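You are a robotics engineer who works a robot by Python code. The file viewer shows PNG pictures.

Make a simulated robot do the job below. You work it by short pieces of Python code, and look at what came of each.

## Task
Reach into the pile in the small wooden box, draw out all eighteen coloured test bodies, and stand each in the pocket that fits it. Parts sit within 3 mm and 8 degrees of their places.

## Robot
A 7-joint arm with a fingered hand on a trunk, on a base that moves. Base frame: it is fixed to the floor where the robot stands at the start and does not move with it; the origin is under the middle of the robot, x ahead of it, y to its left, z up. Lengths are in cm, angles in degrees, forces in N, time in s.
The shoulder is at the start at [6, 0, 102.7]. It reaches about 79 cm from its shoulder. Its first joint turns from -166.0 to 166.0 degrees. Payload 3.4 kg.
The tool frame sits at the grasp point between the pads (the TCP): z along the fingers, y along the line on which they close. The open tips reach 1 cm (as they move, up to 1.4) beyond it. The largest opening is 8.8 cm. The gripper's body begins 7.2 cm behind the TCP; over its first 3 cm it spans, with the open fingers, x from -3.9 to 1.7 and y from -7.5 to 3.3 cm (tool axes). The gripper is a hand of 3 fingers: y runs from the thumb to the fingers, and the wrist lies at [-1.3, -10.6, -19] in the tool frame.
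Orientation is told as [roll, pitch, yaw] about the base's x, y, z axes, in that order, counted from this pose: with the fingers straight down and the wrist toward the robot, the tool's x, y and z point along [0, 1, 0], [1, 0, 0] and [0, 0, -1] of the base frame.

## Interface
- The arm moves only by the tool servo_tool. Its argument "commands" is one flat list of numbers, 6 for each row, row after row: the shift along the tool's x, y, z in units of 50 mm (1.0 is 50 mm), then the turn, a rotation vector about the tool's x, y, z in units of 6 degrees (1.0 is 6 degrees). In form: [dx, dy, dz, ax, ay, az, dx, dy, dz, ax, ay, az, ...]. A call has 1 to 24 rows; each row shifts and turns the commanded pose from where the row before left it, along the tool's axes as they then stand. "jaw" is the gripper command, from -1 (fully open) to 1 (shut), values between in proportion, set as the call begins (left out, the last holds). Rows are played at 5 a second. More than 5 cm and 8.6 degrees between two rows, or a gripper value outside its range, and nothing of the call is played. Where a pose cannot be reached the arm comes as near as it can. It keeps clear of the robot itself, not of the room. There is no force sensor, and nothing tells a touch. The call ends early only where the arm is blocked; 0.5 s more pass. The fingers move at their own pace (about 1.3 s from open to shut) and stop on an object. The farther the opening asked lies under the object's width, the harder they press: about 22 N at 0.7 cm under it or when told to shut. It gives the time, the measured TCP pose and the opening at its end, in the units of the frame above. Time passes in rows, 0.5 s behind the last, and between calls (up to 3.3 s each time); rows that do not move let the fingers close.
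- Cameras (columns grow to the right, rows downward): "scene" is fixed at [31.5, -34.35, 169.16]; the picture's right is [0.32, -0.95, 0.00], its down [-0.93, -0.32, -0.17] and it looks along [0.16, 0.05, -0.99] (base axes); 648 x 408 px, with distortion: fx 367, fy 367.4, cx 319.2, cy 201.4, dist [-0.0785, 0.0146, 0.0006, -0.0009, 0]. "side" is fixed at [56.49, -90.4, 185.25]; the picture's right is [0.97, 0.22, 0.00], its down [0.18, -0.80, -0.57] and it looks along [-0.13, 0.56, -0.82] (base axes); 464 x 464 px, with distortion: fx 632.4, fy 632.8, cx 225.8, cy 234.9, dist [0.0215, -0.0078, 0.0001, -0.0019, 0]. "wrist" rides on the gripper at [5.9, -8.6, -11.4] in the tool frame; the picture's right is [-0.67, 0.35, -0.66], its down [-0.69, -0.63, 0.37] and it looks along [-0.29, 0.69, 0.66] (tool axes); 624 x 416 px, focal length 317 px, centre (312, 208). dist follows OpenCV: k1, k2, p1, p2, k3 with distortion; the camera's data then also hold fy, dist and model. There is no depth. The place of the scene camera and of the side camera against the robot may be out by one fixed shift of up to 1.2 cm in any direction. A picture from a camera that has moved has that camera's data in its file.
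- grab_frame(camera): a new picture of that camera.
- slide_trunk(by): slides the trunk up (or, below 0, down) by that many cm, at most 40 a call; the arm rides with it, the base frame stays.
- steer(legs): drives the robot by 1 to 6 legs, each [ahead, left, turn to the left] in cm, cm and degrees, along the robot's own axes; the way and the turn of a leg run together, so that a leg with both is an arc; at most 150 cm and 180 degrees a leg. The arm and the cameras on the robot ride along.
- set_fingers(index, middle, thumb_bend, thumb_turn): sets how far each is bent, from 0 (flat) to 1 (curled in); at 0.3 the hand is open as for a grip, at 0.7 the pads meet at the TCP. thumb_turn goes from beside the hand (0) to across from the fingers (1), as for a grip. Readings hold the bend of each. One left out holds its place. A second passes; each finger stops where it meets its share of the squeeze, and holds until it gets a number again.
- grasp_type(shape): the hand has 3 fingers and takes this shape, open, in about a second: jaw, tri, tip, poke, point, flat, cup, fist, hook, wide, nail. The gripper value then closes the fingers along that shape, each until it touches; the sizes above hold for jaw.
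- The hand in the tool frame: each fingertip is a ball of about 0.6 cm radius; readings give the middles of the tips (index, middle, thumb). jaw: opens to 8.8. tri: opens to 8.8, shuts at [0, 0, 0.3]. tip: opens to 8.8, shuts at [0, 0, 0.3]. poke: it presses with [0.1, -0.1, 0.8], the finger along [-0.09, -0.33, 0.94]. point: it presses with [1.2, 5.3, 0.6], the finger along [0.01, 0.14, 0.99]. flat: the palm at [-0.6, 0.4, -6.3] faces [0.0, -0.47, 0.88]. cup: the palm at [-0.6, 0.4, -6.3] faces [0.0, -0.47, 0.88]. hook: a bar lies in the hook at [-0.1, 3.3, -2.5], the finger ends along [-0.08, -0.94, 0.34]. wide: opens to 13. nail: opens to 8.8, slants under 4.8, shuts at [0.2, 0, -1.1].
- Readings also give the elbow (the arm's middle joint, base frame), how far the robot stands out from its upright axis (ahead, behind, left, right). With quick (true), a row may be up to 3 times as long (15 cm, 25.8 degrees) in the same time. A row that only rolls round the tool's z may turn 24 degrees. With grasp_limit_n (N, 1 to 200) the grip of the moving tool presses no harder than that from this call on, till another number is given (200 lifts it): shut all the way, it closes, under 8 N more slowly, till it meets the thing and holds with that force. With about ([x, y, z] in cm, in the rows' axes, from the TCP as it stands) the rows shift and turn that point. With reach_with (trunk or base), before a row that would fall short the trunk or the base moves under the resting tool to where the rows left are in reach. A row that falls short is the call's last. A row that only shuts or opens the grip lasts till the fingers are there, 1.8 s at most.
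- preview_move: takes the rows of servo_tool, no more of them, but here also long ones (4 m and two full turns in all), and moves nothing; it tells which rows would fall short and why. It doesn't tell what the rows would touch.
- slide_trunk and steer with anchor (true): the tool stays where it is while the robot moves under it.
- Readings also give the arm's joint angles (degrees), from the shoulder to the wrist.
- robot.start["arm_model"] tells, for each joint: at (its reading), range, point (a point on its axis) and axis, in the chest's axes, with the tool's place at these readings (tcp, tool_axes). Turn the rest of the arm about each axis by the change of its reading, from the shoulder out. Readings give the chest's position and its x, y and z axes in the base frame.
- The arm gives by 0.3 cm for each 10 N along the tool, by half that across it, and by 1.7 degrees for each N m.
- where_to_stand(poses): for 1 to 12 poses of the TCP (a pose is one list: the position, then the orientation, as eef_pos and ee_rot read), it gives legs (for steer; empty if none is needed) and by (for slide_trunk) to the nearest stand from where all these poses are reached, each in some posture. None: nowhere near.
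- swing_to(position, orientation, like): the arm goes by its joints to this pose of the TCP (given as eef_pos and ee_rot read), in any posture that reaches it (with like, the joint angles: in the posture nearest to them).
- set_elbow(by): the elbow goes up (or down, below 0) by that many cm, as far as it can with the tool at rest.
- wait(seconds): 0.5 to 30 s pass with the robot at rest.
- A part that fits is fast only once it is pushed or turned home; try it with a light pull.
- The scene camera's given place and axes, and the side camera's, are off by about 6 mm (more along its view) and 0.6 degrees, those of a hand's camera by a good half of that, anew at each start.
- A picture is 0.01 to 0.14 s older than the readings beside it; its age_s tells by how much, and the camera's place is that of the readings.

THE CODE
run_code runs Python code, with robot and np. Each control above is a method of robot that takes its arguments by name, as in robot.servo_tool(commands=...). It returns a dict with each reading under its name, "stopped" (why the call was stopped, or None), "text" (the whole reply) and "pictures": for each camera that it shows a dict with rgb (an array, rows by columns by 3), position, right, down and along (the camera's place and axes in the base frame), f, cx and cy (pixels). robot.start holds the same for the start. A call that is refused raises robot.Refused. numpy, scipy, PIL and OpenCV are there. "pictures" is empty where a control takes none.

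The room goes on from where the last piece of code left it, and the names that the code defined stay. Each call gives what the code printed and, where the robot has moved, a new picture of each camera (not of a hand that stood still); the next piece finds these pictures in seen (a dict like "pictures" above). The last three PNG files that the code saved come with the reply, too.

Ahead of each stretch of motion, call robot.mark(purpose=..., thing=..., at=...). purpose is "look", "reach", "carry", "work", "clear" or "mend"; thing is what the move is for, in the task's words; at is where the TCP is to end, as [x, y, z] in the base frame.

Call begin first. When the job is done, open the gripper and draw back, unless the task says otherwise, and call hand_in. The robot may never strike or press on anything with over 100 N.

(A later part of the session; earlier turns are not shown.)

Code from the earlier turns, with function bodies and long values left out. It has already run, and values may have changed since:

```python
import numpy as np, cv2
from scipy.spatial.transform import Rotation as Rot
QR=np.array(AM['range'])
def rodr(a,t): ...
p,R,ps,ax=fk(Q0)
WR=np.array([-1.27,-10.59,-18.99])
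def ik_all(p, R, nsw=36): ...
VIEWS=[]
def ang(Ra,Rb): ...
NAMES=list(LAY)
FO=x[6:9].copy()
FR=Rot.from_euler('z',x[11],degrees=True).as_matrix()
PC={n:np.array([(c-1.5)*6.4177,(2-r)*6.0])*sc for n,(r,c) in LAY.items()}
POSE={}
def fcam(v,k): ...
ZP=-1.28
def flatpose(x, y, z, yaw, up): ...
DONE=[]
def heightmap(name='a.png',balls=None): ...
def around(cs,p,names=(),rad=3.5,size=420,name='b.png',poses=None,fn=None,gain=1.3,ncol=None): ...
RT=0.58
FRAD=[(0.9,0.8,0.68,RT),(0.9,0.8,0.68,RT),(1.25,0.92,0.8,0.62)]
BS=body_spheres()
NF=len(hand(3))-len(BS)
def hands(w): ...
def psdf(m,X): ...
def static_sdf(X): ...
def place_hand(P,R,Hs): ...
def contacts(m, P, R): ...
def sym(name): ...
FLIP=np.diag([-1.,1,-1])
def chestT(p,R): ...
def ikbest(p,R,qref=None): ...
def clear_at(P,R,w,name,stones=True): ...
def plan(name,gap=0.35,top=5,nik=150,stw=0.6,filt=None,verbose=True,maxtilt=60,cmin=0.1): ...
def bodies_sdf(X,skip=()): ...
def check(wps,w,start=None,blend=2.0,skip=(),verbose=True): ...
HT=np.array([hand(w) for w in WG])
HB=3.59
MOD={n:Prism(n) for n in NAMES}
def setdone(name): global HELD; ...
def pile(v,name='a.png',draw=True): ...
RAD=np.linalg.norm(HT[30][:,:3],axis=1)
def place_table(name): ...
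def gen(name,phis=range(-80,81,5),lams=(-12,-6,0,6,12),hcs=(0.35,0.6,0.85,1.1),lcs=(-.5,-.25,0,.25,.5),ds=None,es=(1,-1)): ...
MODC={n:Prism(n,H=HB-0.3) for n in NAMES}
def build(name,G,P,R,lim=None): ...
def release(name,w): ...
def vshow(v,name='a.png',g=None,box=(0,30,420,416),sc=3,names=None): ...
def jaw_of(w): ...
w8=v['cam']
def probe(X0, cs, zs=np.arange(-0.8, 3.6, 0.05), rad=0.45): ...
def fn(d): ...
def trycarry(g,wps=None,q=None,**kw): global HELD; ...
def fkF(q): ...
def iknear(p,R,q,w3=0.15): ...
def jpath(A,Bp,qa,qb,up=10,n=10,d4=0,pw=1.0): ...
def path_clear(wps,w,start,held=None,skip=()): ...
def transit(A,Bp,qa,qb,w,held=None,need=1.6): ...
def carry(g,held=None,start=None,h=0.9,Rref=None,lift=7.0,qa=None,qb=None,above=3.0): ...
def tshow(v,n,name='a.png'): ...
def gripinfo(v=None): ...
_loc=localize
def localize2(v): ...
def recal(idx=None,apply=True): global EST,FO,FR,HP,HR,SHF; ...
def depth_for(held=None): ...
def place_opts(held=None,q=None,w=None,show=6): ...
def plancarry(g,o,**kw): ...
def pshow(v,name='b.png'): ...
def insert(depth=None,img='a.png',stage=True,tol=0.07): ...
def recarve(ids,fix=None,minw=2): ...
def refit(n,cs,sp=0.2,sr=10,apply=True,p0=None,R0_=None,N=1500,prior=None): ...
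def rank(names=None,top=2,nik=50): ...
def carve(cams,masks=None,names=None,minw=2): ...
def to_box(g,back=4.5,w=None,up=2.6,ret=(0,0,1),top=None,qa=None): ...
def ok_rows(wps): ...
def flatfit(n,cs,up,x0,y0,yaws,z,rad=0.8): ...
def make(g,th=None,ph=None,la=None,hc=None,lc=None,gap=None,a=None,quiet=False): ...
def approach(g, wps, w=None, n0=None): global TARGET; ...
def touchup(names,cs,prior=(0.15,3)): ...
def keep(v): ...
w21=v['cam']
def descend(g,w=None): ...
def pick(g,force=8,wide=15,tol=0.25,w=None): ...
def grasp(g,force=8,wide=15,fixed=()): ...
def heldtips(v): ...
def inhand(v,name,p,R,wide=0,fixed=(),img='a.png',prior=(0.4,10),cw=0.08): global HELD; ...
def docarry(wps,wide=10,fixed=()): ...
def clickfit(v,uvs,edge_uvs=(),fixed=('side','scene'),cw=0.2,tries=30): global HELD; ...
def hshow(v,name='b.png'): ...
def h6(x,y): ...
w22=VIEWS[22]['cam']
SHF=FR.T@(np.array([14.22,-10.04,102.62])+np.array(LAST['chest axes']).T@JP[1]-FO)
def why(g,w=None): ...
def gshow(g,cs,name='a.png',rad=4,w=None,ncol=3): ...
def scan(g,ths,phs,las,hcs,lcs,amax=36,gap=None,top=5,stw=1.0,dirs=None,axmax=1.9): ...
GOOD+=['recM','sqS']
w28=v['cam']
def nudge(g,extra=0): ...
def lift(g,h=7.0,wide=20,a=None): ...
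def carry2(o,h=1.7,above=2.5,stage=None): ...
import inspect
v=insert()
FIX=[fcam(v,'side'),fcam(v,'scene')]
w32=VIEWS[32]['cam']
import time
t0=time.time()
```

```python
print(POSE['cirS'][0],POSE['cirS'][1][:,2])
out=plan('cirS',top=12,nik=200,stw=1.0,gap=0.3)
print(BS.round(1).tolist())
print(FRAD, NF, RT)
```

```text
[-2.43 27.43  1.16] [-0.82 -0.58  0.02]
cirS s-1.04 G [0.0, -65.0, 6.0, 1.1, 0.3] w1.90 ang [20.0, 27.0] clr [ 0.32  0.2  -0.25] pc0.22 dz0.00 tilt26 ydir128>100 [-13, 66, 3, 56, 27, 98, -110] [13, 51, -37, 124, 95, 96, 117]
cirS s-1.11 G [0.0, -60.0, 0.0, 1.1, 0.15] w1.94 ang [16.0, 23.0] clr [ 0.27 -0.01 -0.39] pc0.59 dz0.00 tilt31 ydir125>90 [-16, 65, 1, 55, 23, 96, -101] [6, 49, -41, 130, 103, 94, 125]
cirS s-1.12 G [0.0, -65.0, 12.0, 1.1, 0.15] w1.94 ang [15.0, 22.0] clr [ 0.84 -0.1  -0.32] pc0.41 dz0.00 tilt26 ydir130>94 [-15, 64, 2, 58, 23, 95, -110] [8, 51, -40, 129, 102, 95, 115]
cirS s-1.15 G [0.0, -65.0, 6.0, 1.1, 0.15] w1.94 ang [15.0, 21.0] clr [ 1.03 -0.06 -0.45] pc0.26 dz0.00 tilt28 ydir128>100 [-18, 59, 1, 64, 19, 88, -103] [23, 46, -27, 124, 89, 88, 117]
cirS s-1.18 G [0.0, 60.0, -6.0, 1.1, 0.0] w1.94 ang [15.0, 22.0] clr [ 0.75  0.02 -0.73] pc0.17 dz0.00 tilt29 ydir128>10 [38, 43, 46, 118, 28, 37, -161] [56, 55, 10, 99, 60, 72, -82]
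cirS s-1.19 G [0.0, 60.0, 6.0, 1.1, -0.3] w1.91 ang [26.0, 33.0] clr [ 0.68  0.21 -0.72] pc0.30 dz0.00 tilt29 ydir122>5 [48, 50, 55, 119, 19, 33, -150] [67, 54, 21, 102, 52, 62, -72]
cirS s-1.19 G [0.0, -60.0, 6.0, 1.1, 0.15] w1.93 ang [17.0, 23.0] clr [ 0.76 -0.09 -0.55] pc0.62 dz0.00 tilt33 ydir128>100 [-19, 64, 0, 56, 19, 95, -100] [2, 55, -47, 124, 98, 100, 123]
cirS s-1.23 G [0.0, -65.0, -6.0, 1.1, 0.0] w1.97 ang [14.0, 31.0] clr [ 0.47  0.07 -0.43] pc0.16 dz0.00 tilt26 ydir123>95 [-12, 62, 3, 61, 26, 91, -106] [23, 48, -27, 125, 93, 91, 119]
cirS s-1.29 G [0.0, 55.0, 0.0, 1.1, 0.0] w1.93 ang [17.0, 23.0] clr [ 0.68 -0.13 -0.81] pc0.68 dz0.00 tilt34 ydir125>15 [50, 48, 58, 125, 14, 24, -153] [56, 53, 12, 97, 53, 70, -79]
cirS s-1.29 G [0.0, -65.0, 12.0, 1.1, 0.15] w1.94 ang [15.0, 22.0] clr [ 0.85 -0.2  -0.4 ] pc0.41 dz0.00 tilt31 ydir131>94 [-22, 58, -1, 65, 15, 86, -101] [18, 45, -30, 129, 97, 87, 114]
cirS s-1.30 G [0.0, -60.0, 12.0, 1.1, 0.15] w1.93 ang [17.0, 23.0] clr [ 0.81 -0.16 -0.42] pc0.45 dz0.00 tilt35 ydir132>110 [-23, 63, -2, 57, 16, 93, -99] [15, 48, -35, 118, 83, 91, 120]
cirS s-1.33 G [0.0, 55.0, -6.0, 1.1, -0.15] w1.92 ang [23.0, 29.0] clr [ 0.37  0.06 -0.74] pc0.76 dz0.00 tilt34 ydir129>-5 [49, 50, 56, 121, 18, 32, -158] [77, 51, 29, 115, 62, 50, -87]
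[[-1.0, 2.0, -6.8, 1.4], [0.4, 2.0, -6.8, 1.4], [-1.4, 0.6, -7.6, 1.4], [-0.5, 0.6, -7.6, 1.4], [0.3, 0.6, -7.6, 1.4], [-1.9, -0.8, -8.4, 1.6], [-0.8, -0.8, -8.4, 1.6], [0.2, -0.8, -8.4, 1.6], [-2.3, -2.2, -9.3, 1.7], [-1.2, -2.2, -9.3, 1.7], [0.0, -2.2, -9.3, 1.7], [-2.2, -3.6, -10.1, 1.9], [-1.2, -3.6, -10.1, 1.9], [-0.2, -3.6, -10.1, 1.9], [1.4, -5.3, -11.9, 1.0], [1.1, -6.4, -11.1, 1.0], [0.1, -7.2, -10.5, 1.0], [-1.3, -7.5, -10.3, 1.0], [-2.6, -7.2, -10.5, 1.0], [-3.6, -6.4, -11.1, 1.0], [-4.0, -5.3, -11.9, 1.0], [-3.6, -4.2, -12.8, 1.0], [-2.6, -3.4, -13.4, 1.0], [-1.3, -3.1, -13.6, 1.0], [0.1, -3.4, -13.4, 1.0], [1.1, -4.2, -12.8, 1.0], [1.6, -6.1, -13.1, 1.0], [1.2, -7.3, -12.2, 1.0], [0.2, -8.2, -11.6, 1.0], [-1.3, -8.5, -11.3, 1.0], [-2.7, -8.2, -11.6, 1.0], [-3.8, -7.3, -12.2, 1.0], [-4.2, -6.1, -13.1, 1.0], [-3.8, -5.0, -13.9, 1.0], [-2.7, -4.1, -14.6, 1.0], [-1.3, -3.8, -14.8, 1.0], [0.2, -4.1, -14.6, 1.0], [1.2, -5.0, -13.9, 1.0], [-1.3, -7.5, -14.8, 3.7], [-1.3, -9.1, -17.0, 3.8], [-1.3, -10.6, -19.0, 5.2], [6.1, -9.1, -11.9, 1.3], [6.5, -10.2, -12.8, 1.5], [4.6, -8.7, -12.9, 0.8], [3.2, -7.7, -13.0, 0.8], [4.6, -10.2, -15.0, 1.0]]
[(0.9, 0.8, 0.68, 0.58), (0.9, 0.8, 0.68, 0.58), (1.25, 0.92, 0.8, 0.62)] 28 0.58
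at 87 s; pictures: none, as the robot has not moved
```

```python
def axes_of(name):
    m=MOD[name]; k=m.kind
    th={'cir':np.arange(0,180,12.),'hex':[0,60,120],'sq':[0,90],'rec':[0,90],'tri':[0,60,120],'rh':np.degrees(np.arctan2(m.N[:2,1],m.N[:2,0]))}[k]
    A=[(np.array([np.cos(t),np.sin(t),0]),'lat') for t in np.radians(th)]+[(np.array([0,0,1.]),'cap')]
    if k=='hex': A+=[(np.array([np.cos(t),np.sin(t),0]),'edge') for t in np.radians([30,90,150])]
    if k=='tri': A+=[(np.array([np.cos(t),np.sin(t),0]),'edge') for t in np.radians([30,90,150])]
    return A
def evalg(name,P,R,gap,dirs=(0,0.5,1)):
    # world poses -> centred pose, width, contact angles, clearances along the best way in
    m=MODC[name]; p,Rb=POSE[name]; Pb,Rbb=(P-p)@Rb,Rb.T@R; Pb,w,a,C,y=contacts(m,Pb,Rbb); aw=a.max(1)
    for dx in([.2,0,0],[-.2,0,0],[0,0,.2],[0,0,-.25]): aw=np.maximum(aw,contacts(m,Pb+Rbb@np.array(dx),Rbb)[2].max(1))
    P=Pb@Rb.T+p; best=None; Hs=hands(w+2*gap)[:,:NF]; H0=hands(w); s0=(psdf(MOD[name],place_hand(Pb,Rbb,H0))-H0[...,3])[:,3:].min(1)
    c0=np.c_[np.array(clear_at(P,R,w+2*gap,name)).T,np.full(len(P),9.)]
    for f in dirs:
        ad=-R[:,:,2]*(1-f)+f*np.array([0,0,1.]); ad/=np.linalg.norm(ad,axis=1,keepdims=True); c=c0.copy()
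        for s in(.6,1.2,2,3,4.5):
            c[:,:3]=np.minimum(c[:,:3],np.array(clear_at(P+ad*s,R,w+2*gap,name)).T); c[:,3]=np.minimum(c[:,3],(psdf(MOD[name],(place_hand(P+ad*s,R,Hs)-p)@Rb)-Hs[...,3]).min(1))
        sc=np.minimum(c[:,0],0.4)*2+np.minimum(c[:,1],0.3)*1.5+np.minimum(c[:,2],0.2)*STW+np.minimum(c[:,3],0.15)*1.5
        if best is None: best=[sc,ad,c]
        else: k=sc>best[0]; best[0][k]=sc[k]; best[1][k]=ad[k]; best[2][k]=c[k]
    off=np.linalg.norm((C.mean(1)@Rb.T)[:,:2]-0*p[:2]-(np.einsum('ki,ki->k',C.mean(1),Rbb[:,:,1])[:,None]*R[:,:,1])[:,:2],axis=1)
    sc=best[0]-a.max(1)/70-np.clip(aw-15,0,99)/70-off*0.12-np.clip(-s0,0,9)*2-np.abs(y[:,0]-y[:,1])*0.3
    return dict(P=P,R=R,w=w,an=a,aw=aw,C=C,a=best[1],clr=best[2],score=sc,dy=y[:,0]-y[:,1])
STW=1.0
def mkg(name,E,j,gap,kind=''):
    return dict(name=name,P=E['P'][j],R=E['R'][j],w=E['w'][j],gap=gap,a=E['a'][j],clr=E['clr'][j],T=POSE[name][1],score=E['score'][j],an=E['an'][j],aw=E['aw'][j],C=E['C'][j],kind=kind,pose=POSE[name],Pp=np.r_[PC[name],2.])
def pa(g):
    R=g['R']; ax=R.T@g['T'][:,2]; print(g['name'],g['kind'],'s%.2f'%g['score'],'P',g['P'],'w%.2f'%g['w'],'ang',g['an'].round().astype(int).tolist(),'%.0f'%g['aw'],'clr',g['clr'],'ydir%.0f'%np.degrees(np.arctan2(R[1,1],R[0,1])),'tilt%.0f lean%.0f'%(np.degrees(np.arcsin(R[2,0]))*-1,np.degrees(np.arcsin(R[2,1]))),'axis',ax,np.round(g['qa']).astype(int).tolist() if 'qa' in g else '')
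def anyg(name,gap=0.35,top=5,kinds=('lat','cap'),amax=None,tilts=np.arange(-45,46,7.5),leans=(-16,-8,0,8,16),yaws=(-6,0,6),filt=None,cmin=0.05,bmin=-0.35,nmax=900,nik=60,verbose=True):
    m=MODC[name]; p,Rb=POSE[name]; L=[]; Z=np.array([0,0,1.]); U=np.stack(np.meshgrid(np.arange(-2,2.01,.25),np.arange(-2.1,1.01,.2)),-1).reshape(-1,2); AX=[a for a in axes_of(name) if a[1] in kinds]
    for ia,(yb,kind) in enumerate(AX):
        for sg in(1,-1):
            y=Rb@yb*sg
            if abs(y[2])>0.8: continue
            z0=-Z+y[2]*y; z0/=np.linalg.norm(z0); x0=np.cross(y,z0); R0=np.c_[x0,y,z0]
            for t in tilts: L.append((p+U[:,:1]*x0+U[:,1:]*z0,np.repeat((R0@Rot.from_euler('y',t,degrees=True).as_matrix())[None],len(U),0),np.full(len(U),ia)))
    if not L: print(name,'no axis'); return []
    M,R,I=[np.concatenate(a) for a in zip(*L)]; amax=amax or (44 if MOD[name].kind=='tri' or 'edge' in kinds else 30); o0=np.array([-0.1,0,0.29])
    def ok(M,R):
        Pb,w,a,C,y=contacts(m,(M-R@o0-p)@Rb,Rb.T@R); return (a.max(1)<amax)&(np.abs(y[:,0]-y[:,1])<0.45)&(w>0.7),Pb@Rb.T+p,w
    k=psdf(m,(M-p)@Rb)<0.9; M,R,I=M[k],R[k],I[k]; k,P,w=ok(M,R); M,R,I,P,w=M[k],R[k],I[k],P[k],w[k]; M=P+R@o0
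    Hs=hands(w+2*gap)[:,:3]; X=place_hand(P,R,Hs); k=((static_sdf(X)-.58).min(1)>cmin-0.4)&((bodies_sdf(X,(name,))-.58).min(1)>bmin-0.3); M,R,I,w=M[k],R[k],I[k],w[k]
    S=Rot.from_euler('XZ',[(l,y) for l in leans for y in yaws],degrees=True).as_matrix(); n=len(S); R=(R[:,None]@S[None]).reshape(-1,3,3); M,I,w=[np.repeat(a,n,0) for a in(M,I,w)]; P=M-R@o0
    dist=np.linalg.norm(P+R@WR-SHF,axis=1); k=(dist<55.5)&(dist>21)&(R[:,2,2]<-0.55)
    if filt is not None: k&=filt(P,R)
    M,R,I,w,P=M[k],R[k],I[k],w[k],P[k]
    sub=[NF,NF+1,NF+10,NF+14,NF+17,NF+20,NF+23,len(HT[0])-6,len(HT[0])-5]; Hs=hands(w+2*gap)[:,sub]; k=(static_sdf(place_hand(P,R,Hs))-Hs[...,3]).min(1)>cmin+0.1; M,R,I=M[k],R[k],I[k]
    if len(M)>40000: k=np.random.default_rng(0).choice(len(M),40000,replace=False); M,R,I=M[k],R[k],I[k]
    if not len(M): print(name,'none (walls)'); return []
    Pb,w,a,C,y=contacts(m,(M-R@o0-p)@Rb,Rb.T@R); k=(a.max(1)<amax)&(np.abs(y[:,0]-y[:,1])<0.45)&(w>0.7); P,R,I,w,a=(Pb@Rb.T+p)[k],R[k],I[k],w[k],a[k]
    if not len(P): print(name,'none (contact)'); return []
    cs,cb,co=clear_at(P,R,w+2*gap,name); k=(cs>cmin)&(cb>bmin)
    if not k.any(): print(name,'none (clearance): best static %.2f, bodies %.2f'%(cs.max(),cb[cs>min(cmin,cs.max()-.01)].max())); return []
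    s=np.minimum(cs,0.4)*2+np.minimum(cb,0.3)*1.5+np.minimum(co,0.2)*STW-a.max(1)/60-99*~k; o=[]
    for ia in np.unique(I[k]): j=np.nonzero(k&(I==ia))[0]; o+=list(j[np.argsort(-s[j])[:max(nmax//len(np.unique(I[k])),150)]])
    E=evalg(name,P[o],R[o],gap); I=I[o]; out=[]; seen_={}
    for j in np.argsort(-E['score']):
        key=tuple(np.round(Rot.from_matrix(E['R'][j]).as_rotvec()/0.25).astype(int))
        if key in seen_: continue
        seen_[key]=1
        if len(seen_)>nik: break
        qa,ca=ikbest(E['P'][j],E['R'][j])
        if ca>3: continue
        g=mkg(name,E,j,gap,AX[I[j]][1]); g['qa']=qa; g['score']-=0.3*ca; out.append(g)
    out.sort(key=lambda g:-g['score'])
    if verbose:
        for g in out[:top]: pa(g)
        if not out: print(name,'none (ik)')
    return out
AG={}
for n in ['cirS','recL','hexL','sqS']:
    t0=time.time(); AG[n]=anyg(n,top=4); print('%.0f s'%(time.time()-t0))
```

```text
cirS cap s1.47 P [-2.24 27.24  1.97] w3.23 ang [0, 0, 0] 15 clr [0.6  0.66 0.13 0.16] ydir35 tilt-22 lean-1 axis [ 0. -1.  0.] [-7, 27, -1, 124, 87, 34, -99]
cirS cap s1.44 P [-2.43 27.51  2.16] w3.23 ang [0, 0, 0] 16 clr [2.15 1.26 0.09 0.19] ydir35 tilt-7 lean-1 axis [ 0. -1. -0.] [-18, 21, -4, 130, 100, 19, -112]
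cirS cap s1.41 P [-2.4  27.53  2.16] w3.28 ang [8, 8, 8] 15 clr [1.78 1.13 0.15 0.29] ydir36 tilt-7 lean-9 axis [-0.   -0.99  0.14] [-22, 23, -7, 123, 64, 20, -75]
cirS cap s1.41 P [-2.42 27.56  2.15] w3.28 ang [8, 8, 8] 14 clr [1.88 1.3  0.16 0.28] ydir35 tilt-0 lean-9 axis [ 0.   -0.99  0.14] [-28, 21, -9, 125, 56, 12, -67]
11 s
recL lat s1.37 P [-6.33 35.3   1.42] w3.86 ang [8, 8, 8] 8 clr [0.51 0.37 0.48 0.27] ydir131 tilt-7 lean21 axis [-0.98 -0.03 -0.21] [-14, 57, 5, 78, 44, 85, -133]
recL lat s1.34 P [-6.48 35.16  1.43] w3.86 ang [8, 8, 8] 8 clr [0.52 0.32 0.6  0.27] ydir132 tilt-13 lean21 axis [-0.94 -0.05 -0.33] [-16, 62, 3, 70, 42, 92, -127]
recL lat s1.29 P [-6.51 35.13  1.42] w3.87 ang [10, 10, 10] 10 clr [0.48 0.43 0.59 0.25] ydir138 tilt-4 lean22 axis [-0.97 -0.13 -0.21] [-15, 58, 4, 76, 43, 88, -137]
recL lat s1.29 P [-6.1  35.36  1.59] w3.87 ang [10, 10, 10] 10 clr [0.42 0.62 0.59 0.33] ydir137 tilt2 lean21 axis [-0.99 -0.12 -0.08] [-12, 54, 6, 83, 45, 81, -143]
10 s
hexL cap s1.06 P [ 2.68 26.06  2.51] w3.33 ang [9, 10, 10] 20 clr [1.21 0.15 0.22 0.22] ydir63 tilt-0 lean3 axis [-0.1  -0.98 -0.14] [-8, 30, -2, 113, 75, 35, -119]
hexL cap s0.96 P [ 2.71 26.04  2.52] w3.33 ang [8, 10, 10] 25 clr [0.58 0.15 0.16 0.22] ydir62 tilt-8 lean2 axis [-0.1  -0.98 -0.14] [-6, 34, -2, 108, 66, 41, -107]
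hexL cap s0.89 P [ 2.62 26.    2.09] w3.47 ang [17, 17, 17] 17 clr [1.4  0.11 0.2  0.31] ydir65 tilt6 lean12 axis [-0.1  -0.96 -0.28] [-5, 30, -1, 120, 97, 38, -148]
hexL cap s0.87 P [ 2.46 26.07  2.32] w3.46 ang [10, 17, 17] 30 clr [1.02 0.21 0.25 0.27] ydir61 tilt-9 lean10 axis [-0.1  -0.96 -0.28] [-2, 35, 0, 112, 79, 45, -121]
12 s
sqS none (clearance): best static 0.23, bodies -0.45
1 s
at 87 s; pictures: none, as the robot has not moved
```

```python
for n in ['recM','triS','triL','triM','recS','rhM','hexS','rhL','cirL']:
    AG[n]=anyg(n,top=3,kinds=('lat','cap','edge'))
AG['hexL']=anyg('hexL',top=3,kinds=('lat','edge'))
AG['cirS2']=anyg('cirS',top=4,kinds=('lat',))
```

```text
recM lat s0.45 P [-4.06 31.14  0.38] w3.02 ang [0, 0, 0] 0 clr [ 0.39  0.29 -0.72  0.29] ydir-4 tilt15 lean0 axis [ 0.97  0.   -0.26] [-39, 30, 6, 120, 105, -41, -72]
recM lat s0.39 P [-4.05 31.32  0.82] w3.02 ang [0, 0, 0] 17 clr [ 0.91  0.35 -0.78  0.41] ydir-4 tilt0 lean0 axis [ 1.  0. -0.] [-26, 24, 15, 129, 86, -30, -51]
recM lat s0.38 P [-4.16 30.41  0.83] w3.02 ang [0, 0, 0] 19 clr [ 0.86  0.27 -0.76  0.41] ydir176 tilt-7 lean-0 axis [-0.99 -0.   -0.13] [-27, 55, -2, 71, 14, 90, -152]
triS lat s-0.40 P [-1.48 23.03  2.14] w0.89 ang [38, 38, 24] 38 clr [ 0.71  0.33 -0.73  0.48] ydir36 tilt8 lean-1 axis [ 0.98 -0.12 -0.13] [33, 26, 48, 134, 46, -11, -79]
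triS lat s-0.41 P [-1.55 23.05  2.09] w0.89 ang [36, 36, 26] 36 clr [ 1.37  0.24 -0.68  0.46] ydir34 tilt22 lean1 axis [ 0.91 -0.15 -0.38] [3, 20, 28, 138, 42, -26, -68]
triS lat s-0.50 P [-1.58 23.06  2.06] w0.89 ang [35, 35, 28] 35 clr [ 1.46  0.21 -0.67  0.44] ydir34 tilt30 lean2 axis [ 0.85 -0.16 -0.5 ] [-2, 22, 27, 139, 48, -37, -72]
triL lat s-1.08 P [ 3.86 29.55  1.82] w1.07 ang [43, 43, 23] 43 clr [ 0.93 -0.25 -0.35  0.39] ydir56 tilt32 lean-11 axis [ 0.85 -0.23 -0.48] [-39, 30, -11, 118, 63, -8, -101]
triL lat s-1.10 P [ 5.18 28.78  1.96] w0.93 ang [30, 30, 30] 30 clr [ 0.85 -0.38 -0.51  0.53] ydir-111 tilt-7 lean0 axis [-0.99  0.   -0.13] [-25, 61, 14, 60, 143, -92, -21]
triL lat s-1.24 P [ 3.89 29.56  1.84] w1.08 ang [44, 44, 21] 45 clr [ 0.64 -0.23 -0.49  0.4 ] ydir57 tilt24 lean-13 axis [ 0.91 -0.2  -0.36] [-53, 33, -30, 113, 64, 9, -96]
triM edge s-1.08 P [ 4.44 36.95  1.15] w2.61 ang [8, 0, 1] 25 clr [ 0.31 -0.19 -0.97  0.39] ydir161 tilt35 lean-18 axis [ 0.79 -0.   -0.62] [18, 62, 51, 85, -8, 48, -159]
triM edge s-1.24 P [ 4.46 36.94  1.15] w2.58 ang [20, 6, 9] 38 clr [ 0.25  0.01 -0.94  0.22] ydir166 tilt33 lean-22 axis [ 0.78  0.08 -0.62] [16, 61, 51, 85, -11, 50, -160]
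triM edge s-1.35 P [ 4.37 37.    1.36] w2.49 ang [26, 6, 29] 57 clr [ 0.41 -0.04 -0.94  0.37] ydir166 tilt26 lean-21 axis [ 0.85  0.09 -0.51] [5, 55, 39, 81, -3, 53, -157]
recS lat s-0.51 P [ 2.91 39.51  2.47] w1.16 ang [8, 3, 0] 33 clr [ 0.41 -0.28 -0.48  0.36] ydir-19 tilt-22 lean6 axis [ 0.34 -0.   -0.94] [-38, 34, 5, 114, 71, -30, -13]
recS lat s-0.56 P [ 2.88 39.52  2.26] w1.18 ang [3, 10, 10] 23 clr [ 0.5  -0.19 -0.74  0.36] ydir-16 tilt-21 lean16 axis [ 0.33  0.17 -0.93] [-38, 37, 7, 117, 59, -42, -5]
recS lat s-0.59 P [ 2.98 39.75  2.46] w1.15 ang [11, 6, 6] 35 clr [ 0.33 -0.21 -0.46  0.3 ] ydir-13 tilt-22 lean8 axis [ 0.34  0.04 -0.94] [-35, 34, 6, 116, 61, -30, -9]
rhM cap s-0.62 P [-0.85 38.66  0.65] w3.28 ang [8, 8, 7] 20 clr [ 0.35  0.36 -1.58  0.26] ydir167 tilt15 lean-6 axis [-0.   -0.99  0.14] [-19, 54, 10, 72, 22, 72, -156]
rhM cap s-0.77 P [-0.86 38.63  0.83] w3.26 ang [8, 8, 8] 26 clr [ 0.42  0.26 -1.68  0.24] ydir166 tilt22 lean-6 axis [-0.   -0.99  0.14] [-6, 54, 25, 78, 16, 66, -158]
rhM cap s-0.94 P [-0.8  38.87  0.83] w3.27 ang [10, 10, 4] 19 clr [ 0.41  0.01 -1.5   0.27] ydir172 tilt22 lean-8 axis [ 0.1  -0.98  0.14] [-9, 55, 24, 76, 14, 68, -160]
hexS edge s-1.98 P [-7.18 25.08  1.22] w1.40 ang [43, 37, 23] 46 clr [ 0.46 -0.25 -1.24  0.43] ydir101 tilt-32 lean-17 axis [-0.86 -0.22 -0.46] [-18, 46, -6, 91, 29, 74, -88]
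hexS edge s-2.02 P [-7.16 24.93  1.07] w1.54 ang [35, 31, 27] 44 clr [ 0.5  -0.34 -1.31  0.46] ydir97 tilt-31 lean-10 axis [-0.86 -0.16 -0.48] [-1, 45, 10, 94, 25, 69, -87]
hexS edge s-2.05 P [-9.29 25.12  1.64] w0.91 ang [38, 38, 38] 82 clr [ 0.6  -0.33 -0.87  0.61] ydir81 tilt1 lean-14 axis [-0.99  0.11  0.02] [-23, 17, -7, 131, 50, 30, -108]
rhL lat s-0.92 P [-4.63 23.08  1.17] w2.49 ang [17, 17, 17] 24 clr [ 0.85 -0.34 -0.75  0.16] ydir158 tilt-8 lean10 axis [ 0.99 -0.08  0.1 ] [-8, 55, 6, 75, 15, 93, -147]
rhL lat s-0.95 P [-4.64 23.04  1.16] w2.48 ang [17, 16, 17] 27 clr [ 0.41 -0.24 -0.82  0.09] ydir156 tilt-1 lean11 axis [ 0.99 -0.11 -0.03] [-3, 53, 8, 80, 18, 89, -151]
rhL lat s-1.47 P [-4.74 22.59  1.16] w2.38 ang [10, 10, 10] 31 clr [ 0.11 -0.15 -0.97  0.22] ydir157 tilt-9 lean18 axis [ 0.99 -0.09  0.1 ] [-6, 62, 6, 67, 17, 102, -147]
cirL none (clearance): best static 0.29, bodies -0.97
hexL edge s0.74 P [ 2.94 25.49  2.92] w1.98 ang [30, 30, 30] 31 clr [0.86 1.43 0.34 0.56] ydir159 tilt-7 lean-4 axis [1.   0.   0.05] [-15, 60, 2, 57, 13, 94, -142]
hexL edge s0.74 P [ 3.04 25.67  2.71] w2.24 ang [30, 30, 31] 31 clr [1.08 1.05 0.14 0.54] ydir153 tilt0 lean-4 axis [ 0.99 -0.1  -0.08] [-10, 55, 5, 66, 18, 85, -145]
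hexL edge s0.73 P [ 2.95 25.44  2.71] w2.22 ang [30, 30, 30] 30 clr [1.04 1.33 0.14 0.55] ydir159 tilt-0 lean-4 axis [ 1.    0.   -0.08] [-11, 56, 4, 64, 16, 88, -149]
cirS lat s0.70 P [-2.4  27.65  2.14] w1.67 ang [25, 27, 25] 38 clr [2.03 0.36 0.08 0.57] ydir125 tilt-0 lean-8 axis [ 1.    0.   -0.02] [-7, 38, 9, 97, 26, 59, -126]
cirS lat s0.65 P [-1.65 27.95  1.76] w1.92 ang [15, 11, 13] 26 clr [ 1.67  0.36 -0.16  0.46] ydir131 tilt-7 lean5 axis [0.99 0.1  0.11] [-7, 52, 7, 78, 28, 79, -129]
cirS lat s0.65 P [-1.72 27.96  1.94] w1.82 ang [19, 20, 18] 32 clr [ 2.    0.41 -0.02  0.49] ydir131 tilt0 lean0 axis [ 0.99  0.1  -0.02] [-6, 44, 8, 89, 29, 69, -133]
cirS lat s0.64 P [-1.63 27.91  1.76] w1.92 ang [15, 11, 13] 24 clr [ 1.54  0.5  -0.18  0.45] ydir132 tilt-6 lean9 axis [0.99 0.12 0.11] [-6, 54, 7, 76, 30, 83, -131]
at 87 s; pictures: none, as the robot has not moved
```

```python
SITES=[(9.6,11.6),(0.0,9.0),(6.0,9.3),(-6.2,8.8),(9.6,-11.6),(0,2.6),(-6.0,2.8),(6.2,2.8)]
def on_flat(X):  # distance of plate points to the nearest pocket or edge
    d=np.minimum(12.9-np.abs(X[:,0]-.05),15.05-np.abs(X[:,1]))
    for n in NAMES: m=MOD[n]; d=np.minimum(d,((X[:,:2]-PC[n])@m.N[:m.n,:2].T-m.h[:m.n]).max(1)-0.07)
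    return d
def supported(name,p,R):
    m=MOD[name]; V=m.V@R.T+p; V=V[V[:,2]<V[:,2].min()+0.06]; c=V.mean(0); return min(on_flat(c+(V-c)*s).min()+(s-0.6)*1.5 for s in(0,0.3,0.6,0.8))+0.9*0 if False else min(on_flat(c+(V-c)*s).min() for s in(0,0.3,0.6,0.8))
def qd(a,b): return float(np.linalg.norm((a-b)*np.array([1,1,.8,.6,.7,.8,.7])))
def ikall(p,R,n=36):
    a,b,c,Rc=chestT(p,R); qs,el=ik_all(a,b,n)
    if not len(qs): return qs,np.zeros(0)
    el=(el@Rc.T+c-FO)@FR; mg=np.minimum(qs-QR[:,0],QR[:,1]-qs); mg[:,3]=np.minimum(mg[:,3]+3,qs[:,3]-22)
    cost=np.clip(14-mg.min(1),0,99)*12+np.clip(36-el[:,2],0,99)*5+np.clip(el[:,1]-34,0,99)*30+np.abs(qs[:,2])*0.7+np.clip(22-np.abs(qs[:,5]),0,99)*1.5
    k=np.argsort(cost)[:14]; return qs[k],cost[k]
QW=np.array([1,1,.8,.6,.7,.8,.7])
def qstep(A,B):  # A,B: (qs,cost so far) -> best cost at each of B's postures, and from where
    d=np.linalg.norm((A[0][:,None]-B[0][None])*QW,axis=-1)+A[1][:,None]+B[1][None]; return (B[0],d.min(0)),d.argmin(0)
RC={}
def recands(name,up,gap=0.45,per=3):
    # grips of the body lying on the plate (local direction 'up' upward) that can go on into the pocket
    key=(name,round(up),len(DONE))
    if key in RC: return RC[key]
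    m=MOD[name]; h=-(m.V[:,:2]@[np.cos(np.radians(up)),np.sin(np.radians(up))]).min(); p,Rb=flatpose(0,0,h,0,up); out=[]
    dth={'hex':(-30,-24,-18,0,18,24,30),'rh':(-26,-20,-13,0,13,20,26)}.get(m.kind,(0,))
    for e,F in((1,np.eye(3)),(-1,FLIP)):
        T=Rb@F; u=T[2,:2]; th0=np.degrees(np.arctan2(u[1],u[0]))
        for sg in(1,-1):
            G,P,R=gen(name,ds=th0+sg*90+np.array(dth),es=(1,),phis=[-sg*0+x for x in list(range(-65,-29,5))+list(range(30,66,5))],lams=(-6,0,6),hcs=(0.5,0.7,0.9,1.1),lcs=np.arange(-1.2,1.21,.15))
            k=(T@R)[:,2,2]<-0.45; D=build(name,G[k],P[k],R[k],lim=52 if m.kind in('hex','rh') else None)
            if not len(D['P']): continue
            Pw=D['P']@T.T+p; Rw=T@D['R']; Hs=hands(D['w']+2*gap); X=place_hand(Pw,Rw,Hs); c=X[...,2]-Hs[...,3]-RAD*0.06; tip=(X[:,:3,2]-.58).min(1); H0=hands(D['w']); tip=np.minimum(tip,(place_hand(Pw,Rw,H0)[:,:3,2]-.58).min(1)); c=c[:,3:].min(1)
            q=np.clip(D['aw']-15,0,99)/60+D['a']/80+np.abs(D['G'][:,3])/150+np.clip(1.4-D['low'],0,9)*0.8+np.clip(0.3-tip,0,9)*2+np.clip(0.5-c,0,9)+np.clip(np.abs(D['G'][:,2])-40,0,99)/100+np.clip(-D['self'],0,9)*2+np.abs(D['G'][:,5])*0.08+99*((tip<0.06)|(c<0.0))
            seen_=set()
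            for j in np.argsort(q):
                if q[j]>50 or len(seen_)>=per: break
                if abs(D['G'][j,2])//10 in seen_: continue
                seen_.add(abs(D['G'][j,2])//10); dz=max(0,-ZP+0.12-D['low'][j]); pl=[]
                for k,Sy in enumerate(sym(name)):
                    Pp=Sy@D['P'][j]+np.r_[PC[name],ZP+HB/2+dz]; Rp=Sy@D['R'][j]; Hp=hands([D['w'][j]+0.9]); Xp=place_hand(Pp[None],Rp[None],Hp); r=Hp[...,3]+RAD*0.075; st=static_sdf(Xp)-r; st[:,:3]+=0.55; st[:,3:NF]+=0.3
                    pc=min(st.min(),(bodies_sdf(Xp,[n for n in POSE if n not in DONE])-r).min())
                    if pc<0.1: continue
                    qs,cq=ikall(Pp,Rp)
                    if len(qs): pl.append((k,Pp,Rp,qs,cq+150*np.clip(0.6-pc,0,9),pc))
                if pl: out.append(dict(name=name,G=D['G'][j],Pb=D['P'][j],Rb=D['R'][j],F=F,w=D['w'][j],q=q[j],tip=tip[j],ang=(D['a'][j],D['aw'][j]),dz=dz,pl=pl,gap=gap))
    RC[key]=out; return out
def stageplan(held,qa,w,sites=None,yaws=range(0,360,15),top=4,ups=None,qn=None,maxtilt=48,verbose=True):
    name,ph,Rh=held; m=MOD[name]; zb=Rh.T@np.array([0,0,-1.]); u0=np.degrees(np.arctan2(zb[1],zb[0])); out=[]; qn=np.array([-10,40,0,100,50,50,-110.]) if qn is None else qn
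    ups=ups or ([u0] if m.kind=='cir' else list(np.degrees(np.arctan2(-m.N[:m.n,1],-m.N[:m.n,0])))); others=[n for n in POSE if n not in DONE]
    def clr(P,R,w):
        Hs=hands([w]); X=place_hand(P[None],R[None],Hs); r=Hs[...,3]+RAD*0.06; st=static_sdf(X)-r; return min(st[0,3:].min()+0.25,(bodies_sdf(X,others)-r).min()),st[0,:3].min()
    for up in ups:
        h=-(m.V[:,:2]@[np.cos(np.radians(up)),np.sin(np.radians(up))]).min(); R0=flatpose(0,0,h,0,up)[1]@Rh.T
        if R0[2,2]>-np.cos(np.radians(maxtilt)): continue
        rc=recands(name,up if m.kind!='cir' else 0); fix=np.eye(3) if m.kind!='cir' else rodr([0,0,1],np.radians(up))
        for S in sites or SITES[:4]:
            for yw in yaws:
                p,Rb=flatpose(*S,h,yw,up); R=Rb@Rh.T; P=p-R@ph
                if supported(name,p,Rb)<0.1 or bodies_sdf(m.V@Rb.T+p,others).min()<1.0: continue
                c,tip=clr(P,R,w+1.0)
                if c<0.2 or tip<-0.25: continue
                A=ikall(P,R)
                if not len(A[0]): continue
                A,_=qstep((qa[None],np.zeros(1)),A)
                for r_ in rc:
                    T=Rb@fix@r_['F']; R2=T@r_['Rb']; P2=T@r_['Pb']+p
                    if ang(R,R2)>135: continue
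                    c2,_=clr(P2,R2,r_['w']+0.9)
                    if c2<0.15: continue
                    Bq=ikall(P2,R2)
                    if not len(Bq[0]): continue
                    Bq,ia=qstep(A,Bq)
                    for k,Pp,Rp,qs,cq,pc in r_['pl']:
                        Cq,ib=qstep(Bq,(qs,cq+0.7*np.linalg.norm((qs-qn)*QW,axis=1))); i=Cq[1].argmin()
                        cost=Cq[1][i]+r_['q']*200+100*np.clip(0.6-min(c,c2),0,9)+200*np.clip(0.1-tip,0,9)+0.6*(ang(R,R2)+ang(R2,Rp))+2*np.linalg.norm(Pp-P2)-2*S[1]
                        out.append(dict(cost=cost,site=S,yaw=yw,up=up,pose=(p,Rb),P=P,R=R,q=A[0][ia[ib[i]]],c=c,tip=tip,re=dict(r_,P=P2,R=R2,T=T,k=k,Pp=Pp,Rp=Rp,pc=pc,qa=Bq[0][ib[i]],qb=Cq[0][i],a=np.array([0,0,1.]),c=c2)))
    out.sort(key=lambda s:s['cost']); res=[]; seen_=set()
    for s in out:
        key=(s['site'],s['yaw']//30,round(s['up']),s['re']['G'][2]>0)
        if key not in seen_: seen_.add(key); res.append(s)
    if verbose:
        for s in res[:top]: ps(s)
        if not res: print('no stage')
    return res
def ydir(R): return np.degrees(np.arctan2(R[1,1],R[0,1]))
def ps(s):
    r=s['re']; I=lambda q:np.round(q).astype(int).tolist()
    print('%.0f'%s['cost'],s['site'],'yaw',s['yaw'],'up %.0f c%.1f tip%.2f'%(s['up'],s['c'],s['tip']),'ydir %.0f>%.0f>%.0f'%(ydir(s['R']),ydir(r['R']),ydir(r['Rp'])),'G',r['G'][[0,2,3,4,5]].round(2).tolist(),'ang',I(r['ang']),'tip%.2f c%.1f pc%.1f'%(r['tip'],r['c'],r['pc']),I(s['q']),I(r['qa']),I(r['qb']))
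def heldof(g): return (g['name'],g['R'].T@(POSE[g['name']][0]-g['P']),g['R'].T@POSE[g['name']][1])
for g in (AG['cirS'][0],AG['cirS'][2],AG['cirS2'][2]):
    t0=time.time(); pa(g); S=stageplan(heldof(g),g['qa'],g['w']); print('%.0f s'%(time.time()-t0))
```

```text
cirS cap s1.47 P [-2.24 27.24  1.97] w3.23 ang [0, 0, 0] 15 clr [0.6  0.66 0.13 0.16] ydir35 tilt-22 lean-1 axis [ 0. -1.  0.] [-7, 27, -1, 124, 87, 34, -99]
592 (0.0, 9.0) yaw 270 up 168 c1.8 tip0.87 ydir 90>-4>-71 G [-90.0, -45.0, -6.0, 0.7, 0.3] ang [27, 33] tip0.33 c1.2 pc0.7 [11, 37, -8, 102, 46, 64, -137] [33, 37, 0, 127, 101, 54, -105] [-7, 50, -2, 92, 131, -80, -90]
593 (9.6, 11.6) yaw 255 up 168 c0.9 tip0.87 ydir 75>-19>-71 G [-90.0, -45.0, -6.0, 0.7, 0.3] ang [27, 33] tip0.33 c0.6 pc0.7 [8, 48, -7, 83, 51, 59, -117] [19, 40, 2, 119, 129, 43, -106] [-7, 50, -2, 92, 131, -80, -90]
602 (0.0, 9.0) yaw 255 up 168 c1.8 tip0.87 ydir 75>-19>-71 G [-90.0, -45.0, -6.0, 0.7, 0.3] ang [27, 33] tip0.33 c1.2 pc0.7 [10, 33, -10, 109, 55, 56, -133] [24, 33, -5, 137, 125, 55, -113] [-7, 50, -2, 92, 131, -80, -90]
604 (9.6, 11.6) yaw 135 up 168 c1.2 tip0.87 ydir -45>49>26 G [90.0, 45.0, -6.0, 0.7, -0.15] ang [27, 33] tip0.29 c0.5 pc0.6 [-14, 35, -4, 105, 120, -32, -73] [-1, 33, 0, 128, -8, -41, -53] [44, 51, 1, 95, 56, 74, -91]
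3 s
cirS cap s1.41 P [-2.4  27.53  2.16] w3.28 ang [8, 8, 8] 15 clr [1.78 1.13 0.15 0.29] ydir36 tilt-7 lean-9 axis [-0.   -0.99  0.14] [-22, 23, -7, 123, 64, 20, -75]
608 (0.0, 9.0) yaw 270 up -177 c1.4 tip0.64 ydir 90>-4>-71 G [-90.0, -45.0, -6.0, 0.7, 0.3] ang [27, 33] tip0.33 c1.2 pc0.7 [5, 34, -11, 105, 42, 58, -131] [33, 37, 0, 127, 101, 54, -105] [-7, 50, -2, 92, 131, -80, -90]
609 (9.6, 11.6) yaw 255 up -177 c1.2 tip0.64 ydir 75>-19>-71 G [-90.0, -45.0, -6.0, 0.7, 0.3] ang [27, 33] tip0.33 c0.6 pc0.7 [3, 46, -9, 83, 44, 56, -110] [19, 40, 2, 119, 129, 43, -106] [-7, 50, -2, 92, 131, -80, -90]
614 (0.0, 9.0) yaw 255 up -177 c1.4 tip0.64 ydir 75>-12>-5 G [270.0, 55.0, -6.0, 0.9, -0.15] ang [23, 29] tip0.34 c0.4 pc0.6 [4, 31, -12, 110, 48, 51, -124] [-23, 30, -2, 127, 87, -47, -74] [42, 46, -9, 115, 85, 72, -95]
617 (0.0, 9.0) yaw 75 up -177 c1.4 tip0.64 ydir -105>-12>-5 G [90.0, 55.0, -6.0, 0.9, -0.15] ang [23, 29] tip0.34 c0.4 pc0.6 [-11, 32, -4, 107, 151, -57, -47] [-23, 30, -2, 127, 87, -47, -74] [42, 46, -9, 115, 85, 72, -95]
3 s
cirS lat s0.65 P [-1.72 27.96  1.94] w1.82 ang [19, 20, 18] 32 clr [ 2.    0.41 -0.02  0.49] ydir131 tilt0 lean0 axis [ 0.99  0.1  -0.02] [-6, 44, 8, 89, 29, 69, -133]
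539 (6.0, 9.3) yaw 120 up -170 c1.2 tip0.78 ydir 36>34>11 G [90.0, 45.0, -6.0, 0.7, -0.15] ang [27, 33] tip0.29 c0.9 pc0.6 [20, 32, 6, 112, 67, 26, -110] [-6, 30, 0, 135, 17, -45, -61] [43, 45, -4, 108, 71, 68, -95]
541 (9.6, 11.6) yaw 180 up -170 c1.4 tip0.78 ydir 96>93>-5 G [90.0, 55.0, -6.0, 0.9, -0.15] ang [23, 29] tip0.34 c1.0 pc0.6 [15, 57, 7, 66, 32, 71, -121] [62, 58, 53, 106, 23, 27, -152] [54, 46, 4, 115, 79, 64, -94]
543 (9.6, 11.6) yaw 135 up -170 c1.2 tip0.78 ydir 51>49>26 G [90.0, 45.0, -6.0, 0.7, -0.15] ang [27, 33] tip0.29 c0.5 pc0.6 [17, 40, 6, 96, 52, 37, -104] [16, 35, 17, 128, -4, -40, -65] [44, 51, 1, 95, 56, 74, -91]
556 (6.0, 9.3) yaw 180 up -170 c0.3 tip0.78 ydir 96>93>-5 G [90.0, 55.0, -6.0, 0.9, -0.15] ang [23, 29] tip0.34 c1.0 pc0.6 [20, 50, 8, 78, 31, 68, -126] [71, 56, 55, 113, 23, 28, -156] [54, 46, 4, 115, 79, 64, -94]
2 s
at 87 s; pictures: none, as the robot has not moved
```

```python
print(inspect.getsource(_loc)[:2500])
def qstep(A,B,pen=25):
    d=np.linalg.norm((A[0][:,None]-B[0][None])*QW,axis=-1)+A[1][:,None]+B[1][None]+pen*(A[0][:,None,5]*B[0][None,:,5]<0); return (B[0],d.min(0)),d.argmin(0)
g=AG['cirS2'][1]; pa(g); why(g); S=stageplan(heldof(g),g['qa'],g['w'],top=6)
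gshow(g,[w8,w21,w22,w28]+FIX,'a.png',3.5)
wps=to_box(g)
```

```text
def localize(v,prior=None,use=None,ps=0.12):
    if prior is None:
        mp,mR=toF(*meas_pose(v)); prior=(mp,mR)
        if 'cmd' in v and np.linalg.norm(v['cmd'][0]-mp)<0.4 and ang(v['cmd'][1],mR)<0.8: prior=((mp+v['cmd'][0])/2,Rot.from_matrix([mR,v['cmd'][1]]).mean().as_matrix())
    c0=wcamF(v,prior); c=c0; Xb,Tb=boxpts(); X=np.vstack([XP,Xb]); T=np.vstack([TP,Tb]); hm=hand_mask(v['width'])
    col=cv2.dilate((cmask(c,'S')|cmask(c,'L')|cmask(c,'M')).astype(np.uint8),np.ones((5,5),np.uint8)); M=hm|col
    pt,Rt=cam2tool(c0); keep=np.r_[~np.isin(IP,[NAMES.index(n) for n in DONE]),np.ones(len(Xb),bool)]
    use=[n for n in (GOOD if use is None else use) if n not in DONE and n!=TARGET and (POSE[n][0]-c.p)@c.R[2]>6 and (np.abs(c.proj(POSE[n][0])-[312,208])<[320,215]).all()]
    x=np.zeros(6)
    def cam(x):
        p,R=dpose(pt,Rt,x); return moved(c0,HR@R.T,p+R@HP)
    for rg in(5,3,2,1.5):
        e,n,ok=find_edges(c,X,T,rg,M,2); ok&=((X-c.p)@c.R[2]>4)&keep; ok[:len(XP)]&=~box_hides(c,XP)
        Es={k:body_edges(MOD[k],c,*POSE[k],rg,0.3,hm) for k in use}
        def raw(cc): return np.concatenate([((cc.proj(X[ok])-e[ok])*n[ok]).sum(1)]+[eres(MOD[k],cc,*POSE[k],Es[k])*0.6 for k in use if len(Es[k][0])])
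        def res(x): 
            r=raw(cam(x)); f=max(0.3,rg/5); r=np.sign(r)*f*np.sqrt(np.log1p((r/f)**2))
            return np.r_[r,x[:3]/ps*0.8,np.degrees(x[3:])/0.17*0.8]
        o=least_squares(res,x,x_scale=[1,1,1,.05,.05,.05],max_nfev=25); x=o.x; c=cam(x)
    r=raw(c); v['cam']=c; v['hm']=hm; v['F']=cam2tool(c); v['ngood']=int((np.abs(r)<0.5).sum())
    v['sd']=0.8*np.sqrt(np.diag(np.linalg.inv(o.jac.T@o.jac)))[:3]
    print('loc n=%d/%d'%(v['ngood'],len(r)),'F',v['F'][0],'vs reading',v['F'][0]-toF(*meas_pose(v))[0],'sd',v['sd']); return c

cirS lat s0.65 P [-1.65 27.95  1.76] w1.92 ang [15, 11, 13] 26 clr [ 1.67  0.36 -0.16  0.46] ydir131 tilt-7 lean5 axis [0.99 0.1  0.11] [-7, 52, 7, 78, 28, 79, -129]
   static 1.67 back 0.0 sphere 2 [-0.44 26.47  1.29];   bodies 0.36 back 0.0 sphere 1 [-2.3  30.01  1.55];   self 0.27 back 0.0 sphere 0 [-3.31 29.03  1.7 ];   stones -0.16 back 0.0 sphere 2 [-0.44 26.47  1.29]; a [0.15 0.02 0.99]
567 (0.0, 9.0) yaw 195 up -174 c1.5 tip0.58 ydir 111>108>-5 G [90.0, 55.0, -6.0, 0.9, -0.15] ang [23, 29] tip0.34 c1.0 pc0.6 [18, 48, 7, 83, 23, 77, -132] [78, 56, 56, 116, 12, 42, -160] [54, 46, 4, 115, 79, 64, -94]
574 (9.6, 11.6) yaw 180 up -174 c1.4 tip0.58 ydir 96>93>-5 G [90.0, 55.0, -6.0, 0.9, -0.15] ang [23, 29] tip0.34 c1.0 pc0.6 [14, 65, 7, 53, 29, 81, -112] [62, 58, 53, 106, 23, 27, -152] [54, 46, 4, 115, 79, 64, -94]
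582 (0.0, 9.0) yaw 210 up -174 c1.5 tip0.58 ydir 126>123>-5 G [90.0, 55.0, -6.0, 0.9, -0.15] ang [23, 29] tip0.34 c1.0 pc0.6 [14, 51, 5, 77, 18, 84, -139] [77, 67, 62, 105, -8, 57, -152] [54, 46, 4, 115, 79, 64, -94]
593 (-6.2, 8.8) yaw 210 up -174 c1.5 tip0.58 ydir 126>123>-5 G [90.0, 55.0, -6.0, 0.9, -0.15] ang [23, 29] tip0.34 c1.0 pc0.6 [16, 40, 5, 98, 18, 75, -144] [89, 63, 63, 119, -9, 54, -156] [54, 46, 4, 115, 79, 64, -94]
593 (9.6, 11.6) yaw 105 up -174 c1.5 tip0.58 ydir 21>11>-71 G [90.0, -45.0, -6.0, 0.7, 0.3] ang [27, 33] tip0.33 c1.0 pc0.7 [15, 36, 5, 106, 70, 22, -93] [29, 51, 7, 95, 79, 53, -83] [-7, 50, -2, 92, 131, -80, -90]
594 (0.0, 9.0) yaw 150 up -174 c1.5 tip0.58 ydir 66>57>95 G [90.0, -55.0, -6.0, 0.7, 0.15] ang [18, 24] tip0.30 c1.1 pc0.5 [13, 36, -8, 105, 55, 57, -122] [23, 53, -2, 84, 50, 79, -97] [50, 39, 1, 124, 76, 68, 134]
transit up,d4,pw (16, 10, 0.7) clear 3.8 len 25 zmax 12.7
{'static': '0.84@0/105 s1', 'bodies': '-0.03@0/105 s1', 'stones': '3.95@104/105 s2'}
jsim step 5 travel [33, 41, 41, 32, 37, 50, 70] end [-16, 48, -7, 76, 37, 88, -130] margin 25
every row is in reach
at 87 s; pictures: scene, wrist, side, a.png
```

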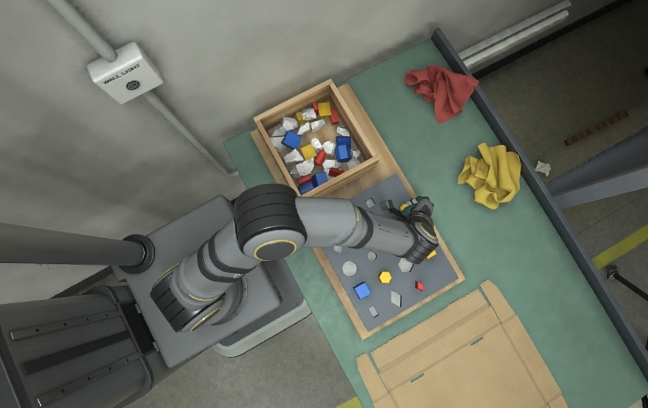

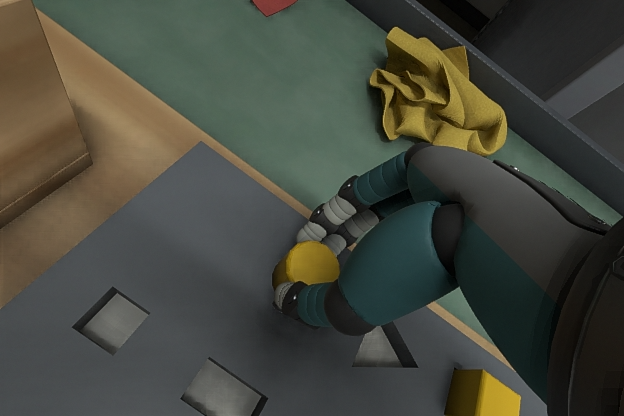

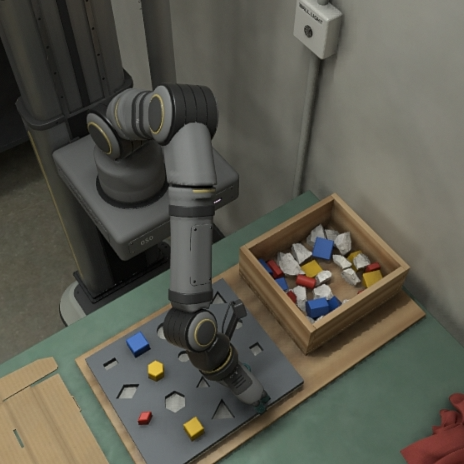

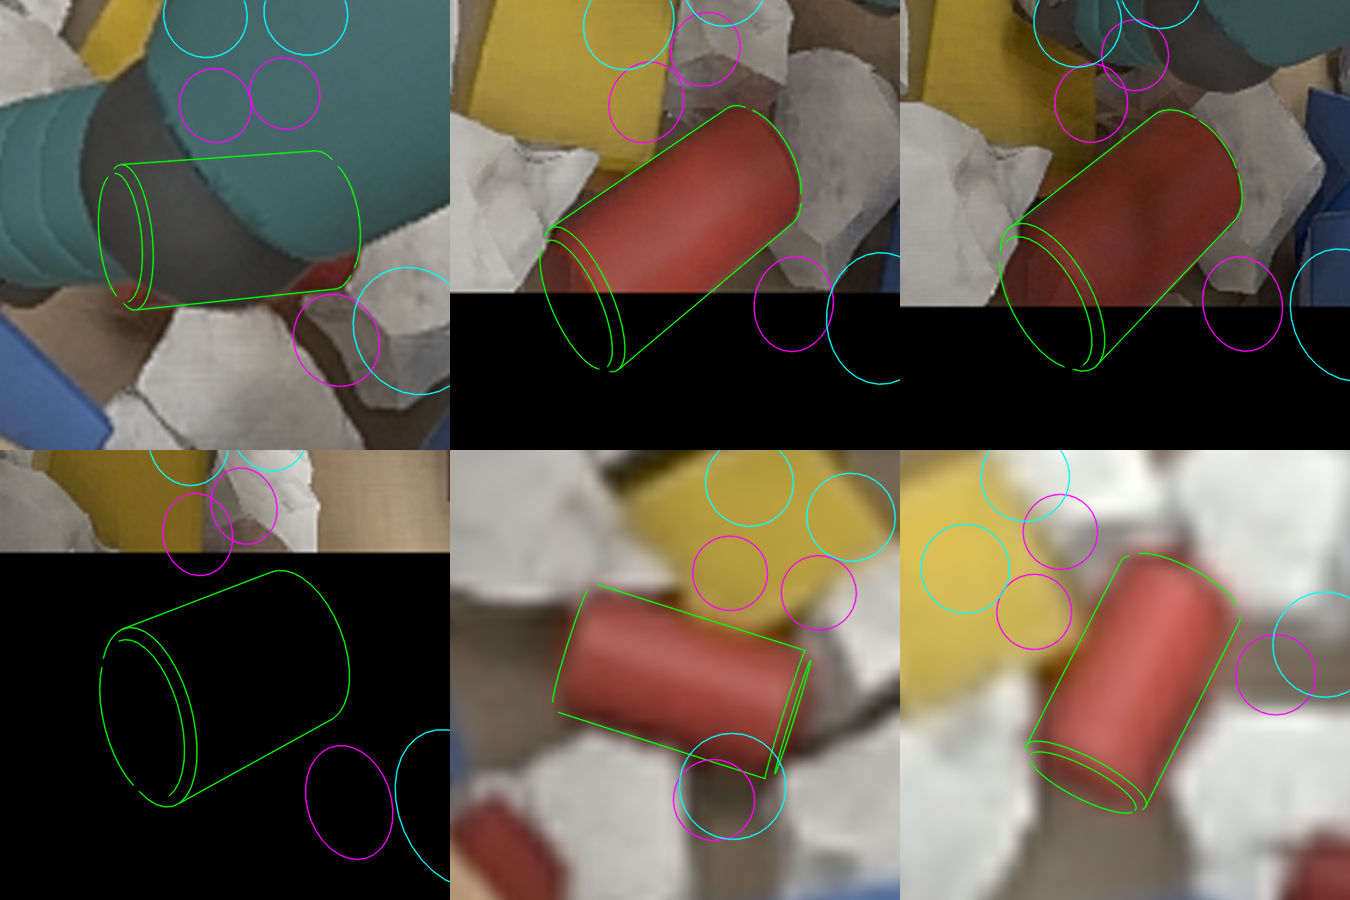

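```python
c=check(wps[:2],3.4)
if c>0.2:
    release('cirM',3.4); v=approach(g,wps,w=g['w']+0.75); vshow(v,g=g)
```

```text
{'static': '0.77@0/20 s1', 'bodies': '0.36@5/20 s1', 'stones': '12.74@19/20 s2'}
open 3.22 87.7
rows 18 t 93.0 at [-0.99 27.75  6.12] err [-0.01 -0.28 -0.09] deg 0.57 w 2.77 q [-19, 48, -12, 76, 40, 88, -132]
loc n=290/374 F [-0.86 27.9   6.11] vs reading [0.15 0.09 0.02] sd [0.01 0.01 0.01]
view 36 true-cmd [ 0.12 -0.12 -0.1 ] [-0.29 -0.37 -0.17]
at 93 s; pictures: scene, wrist, side, a.png
```

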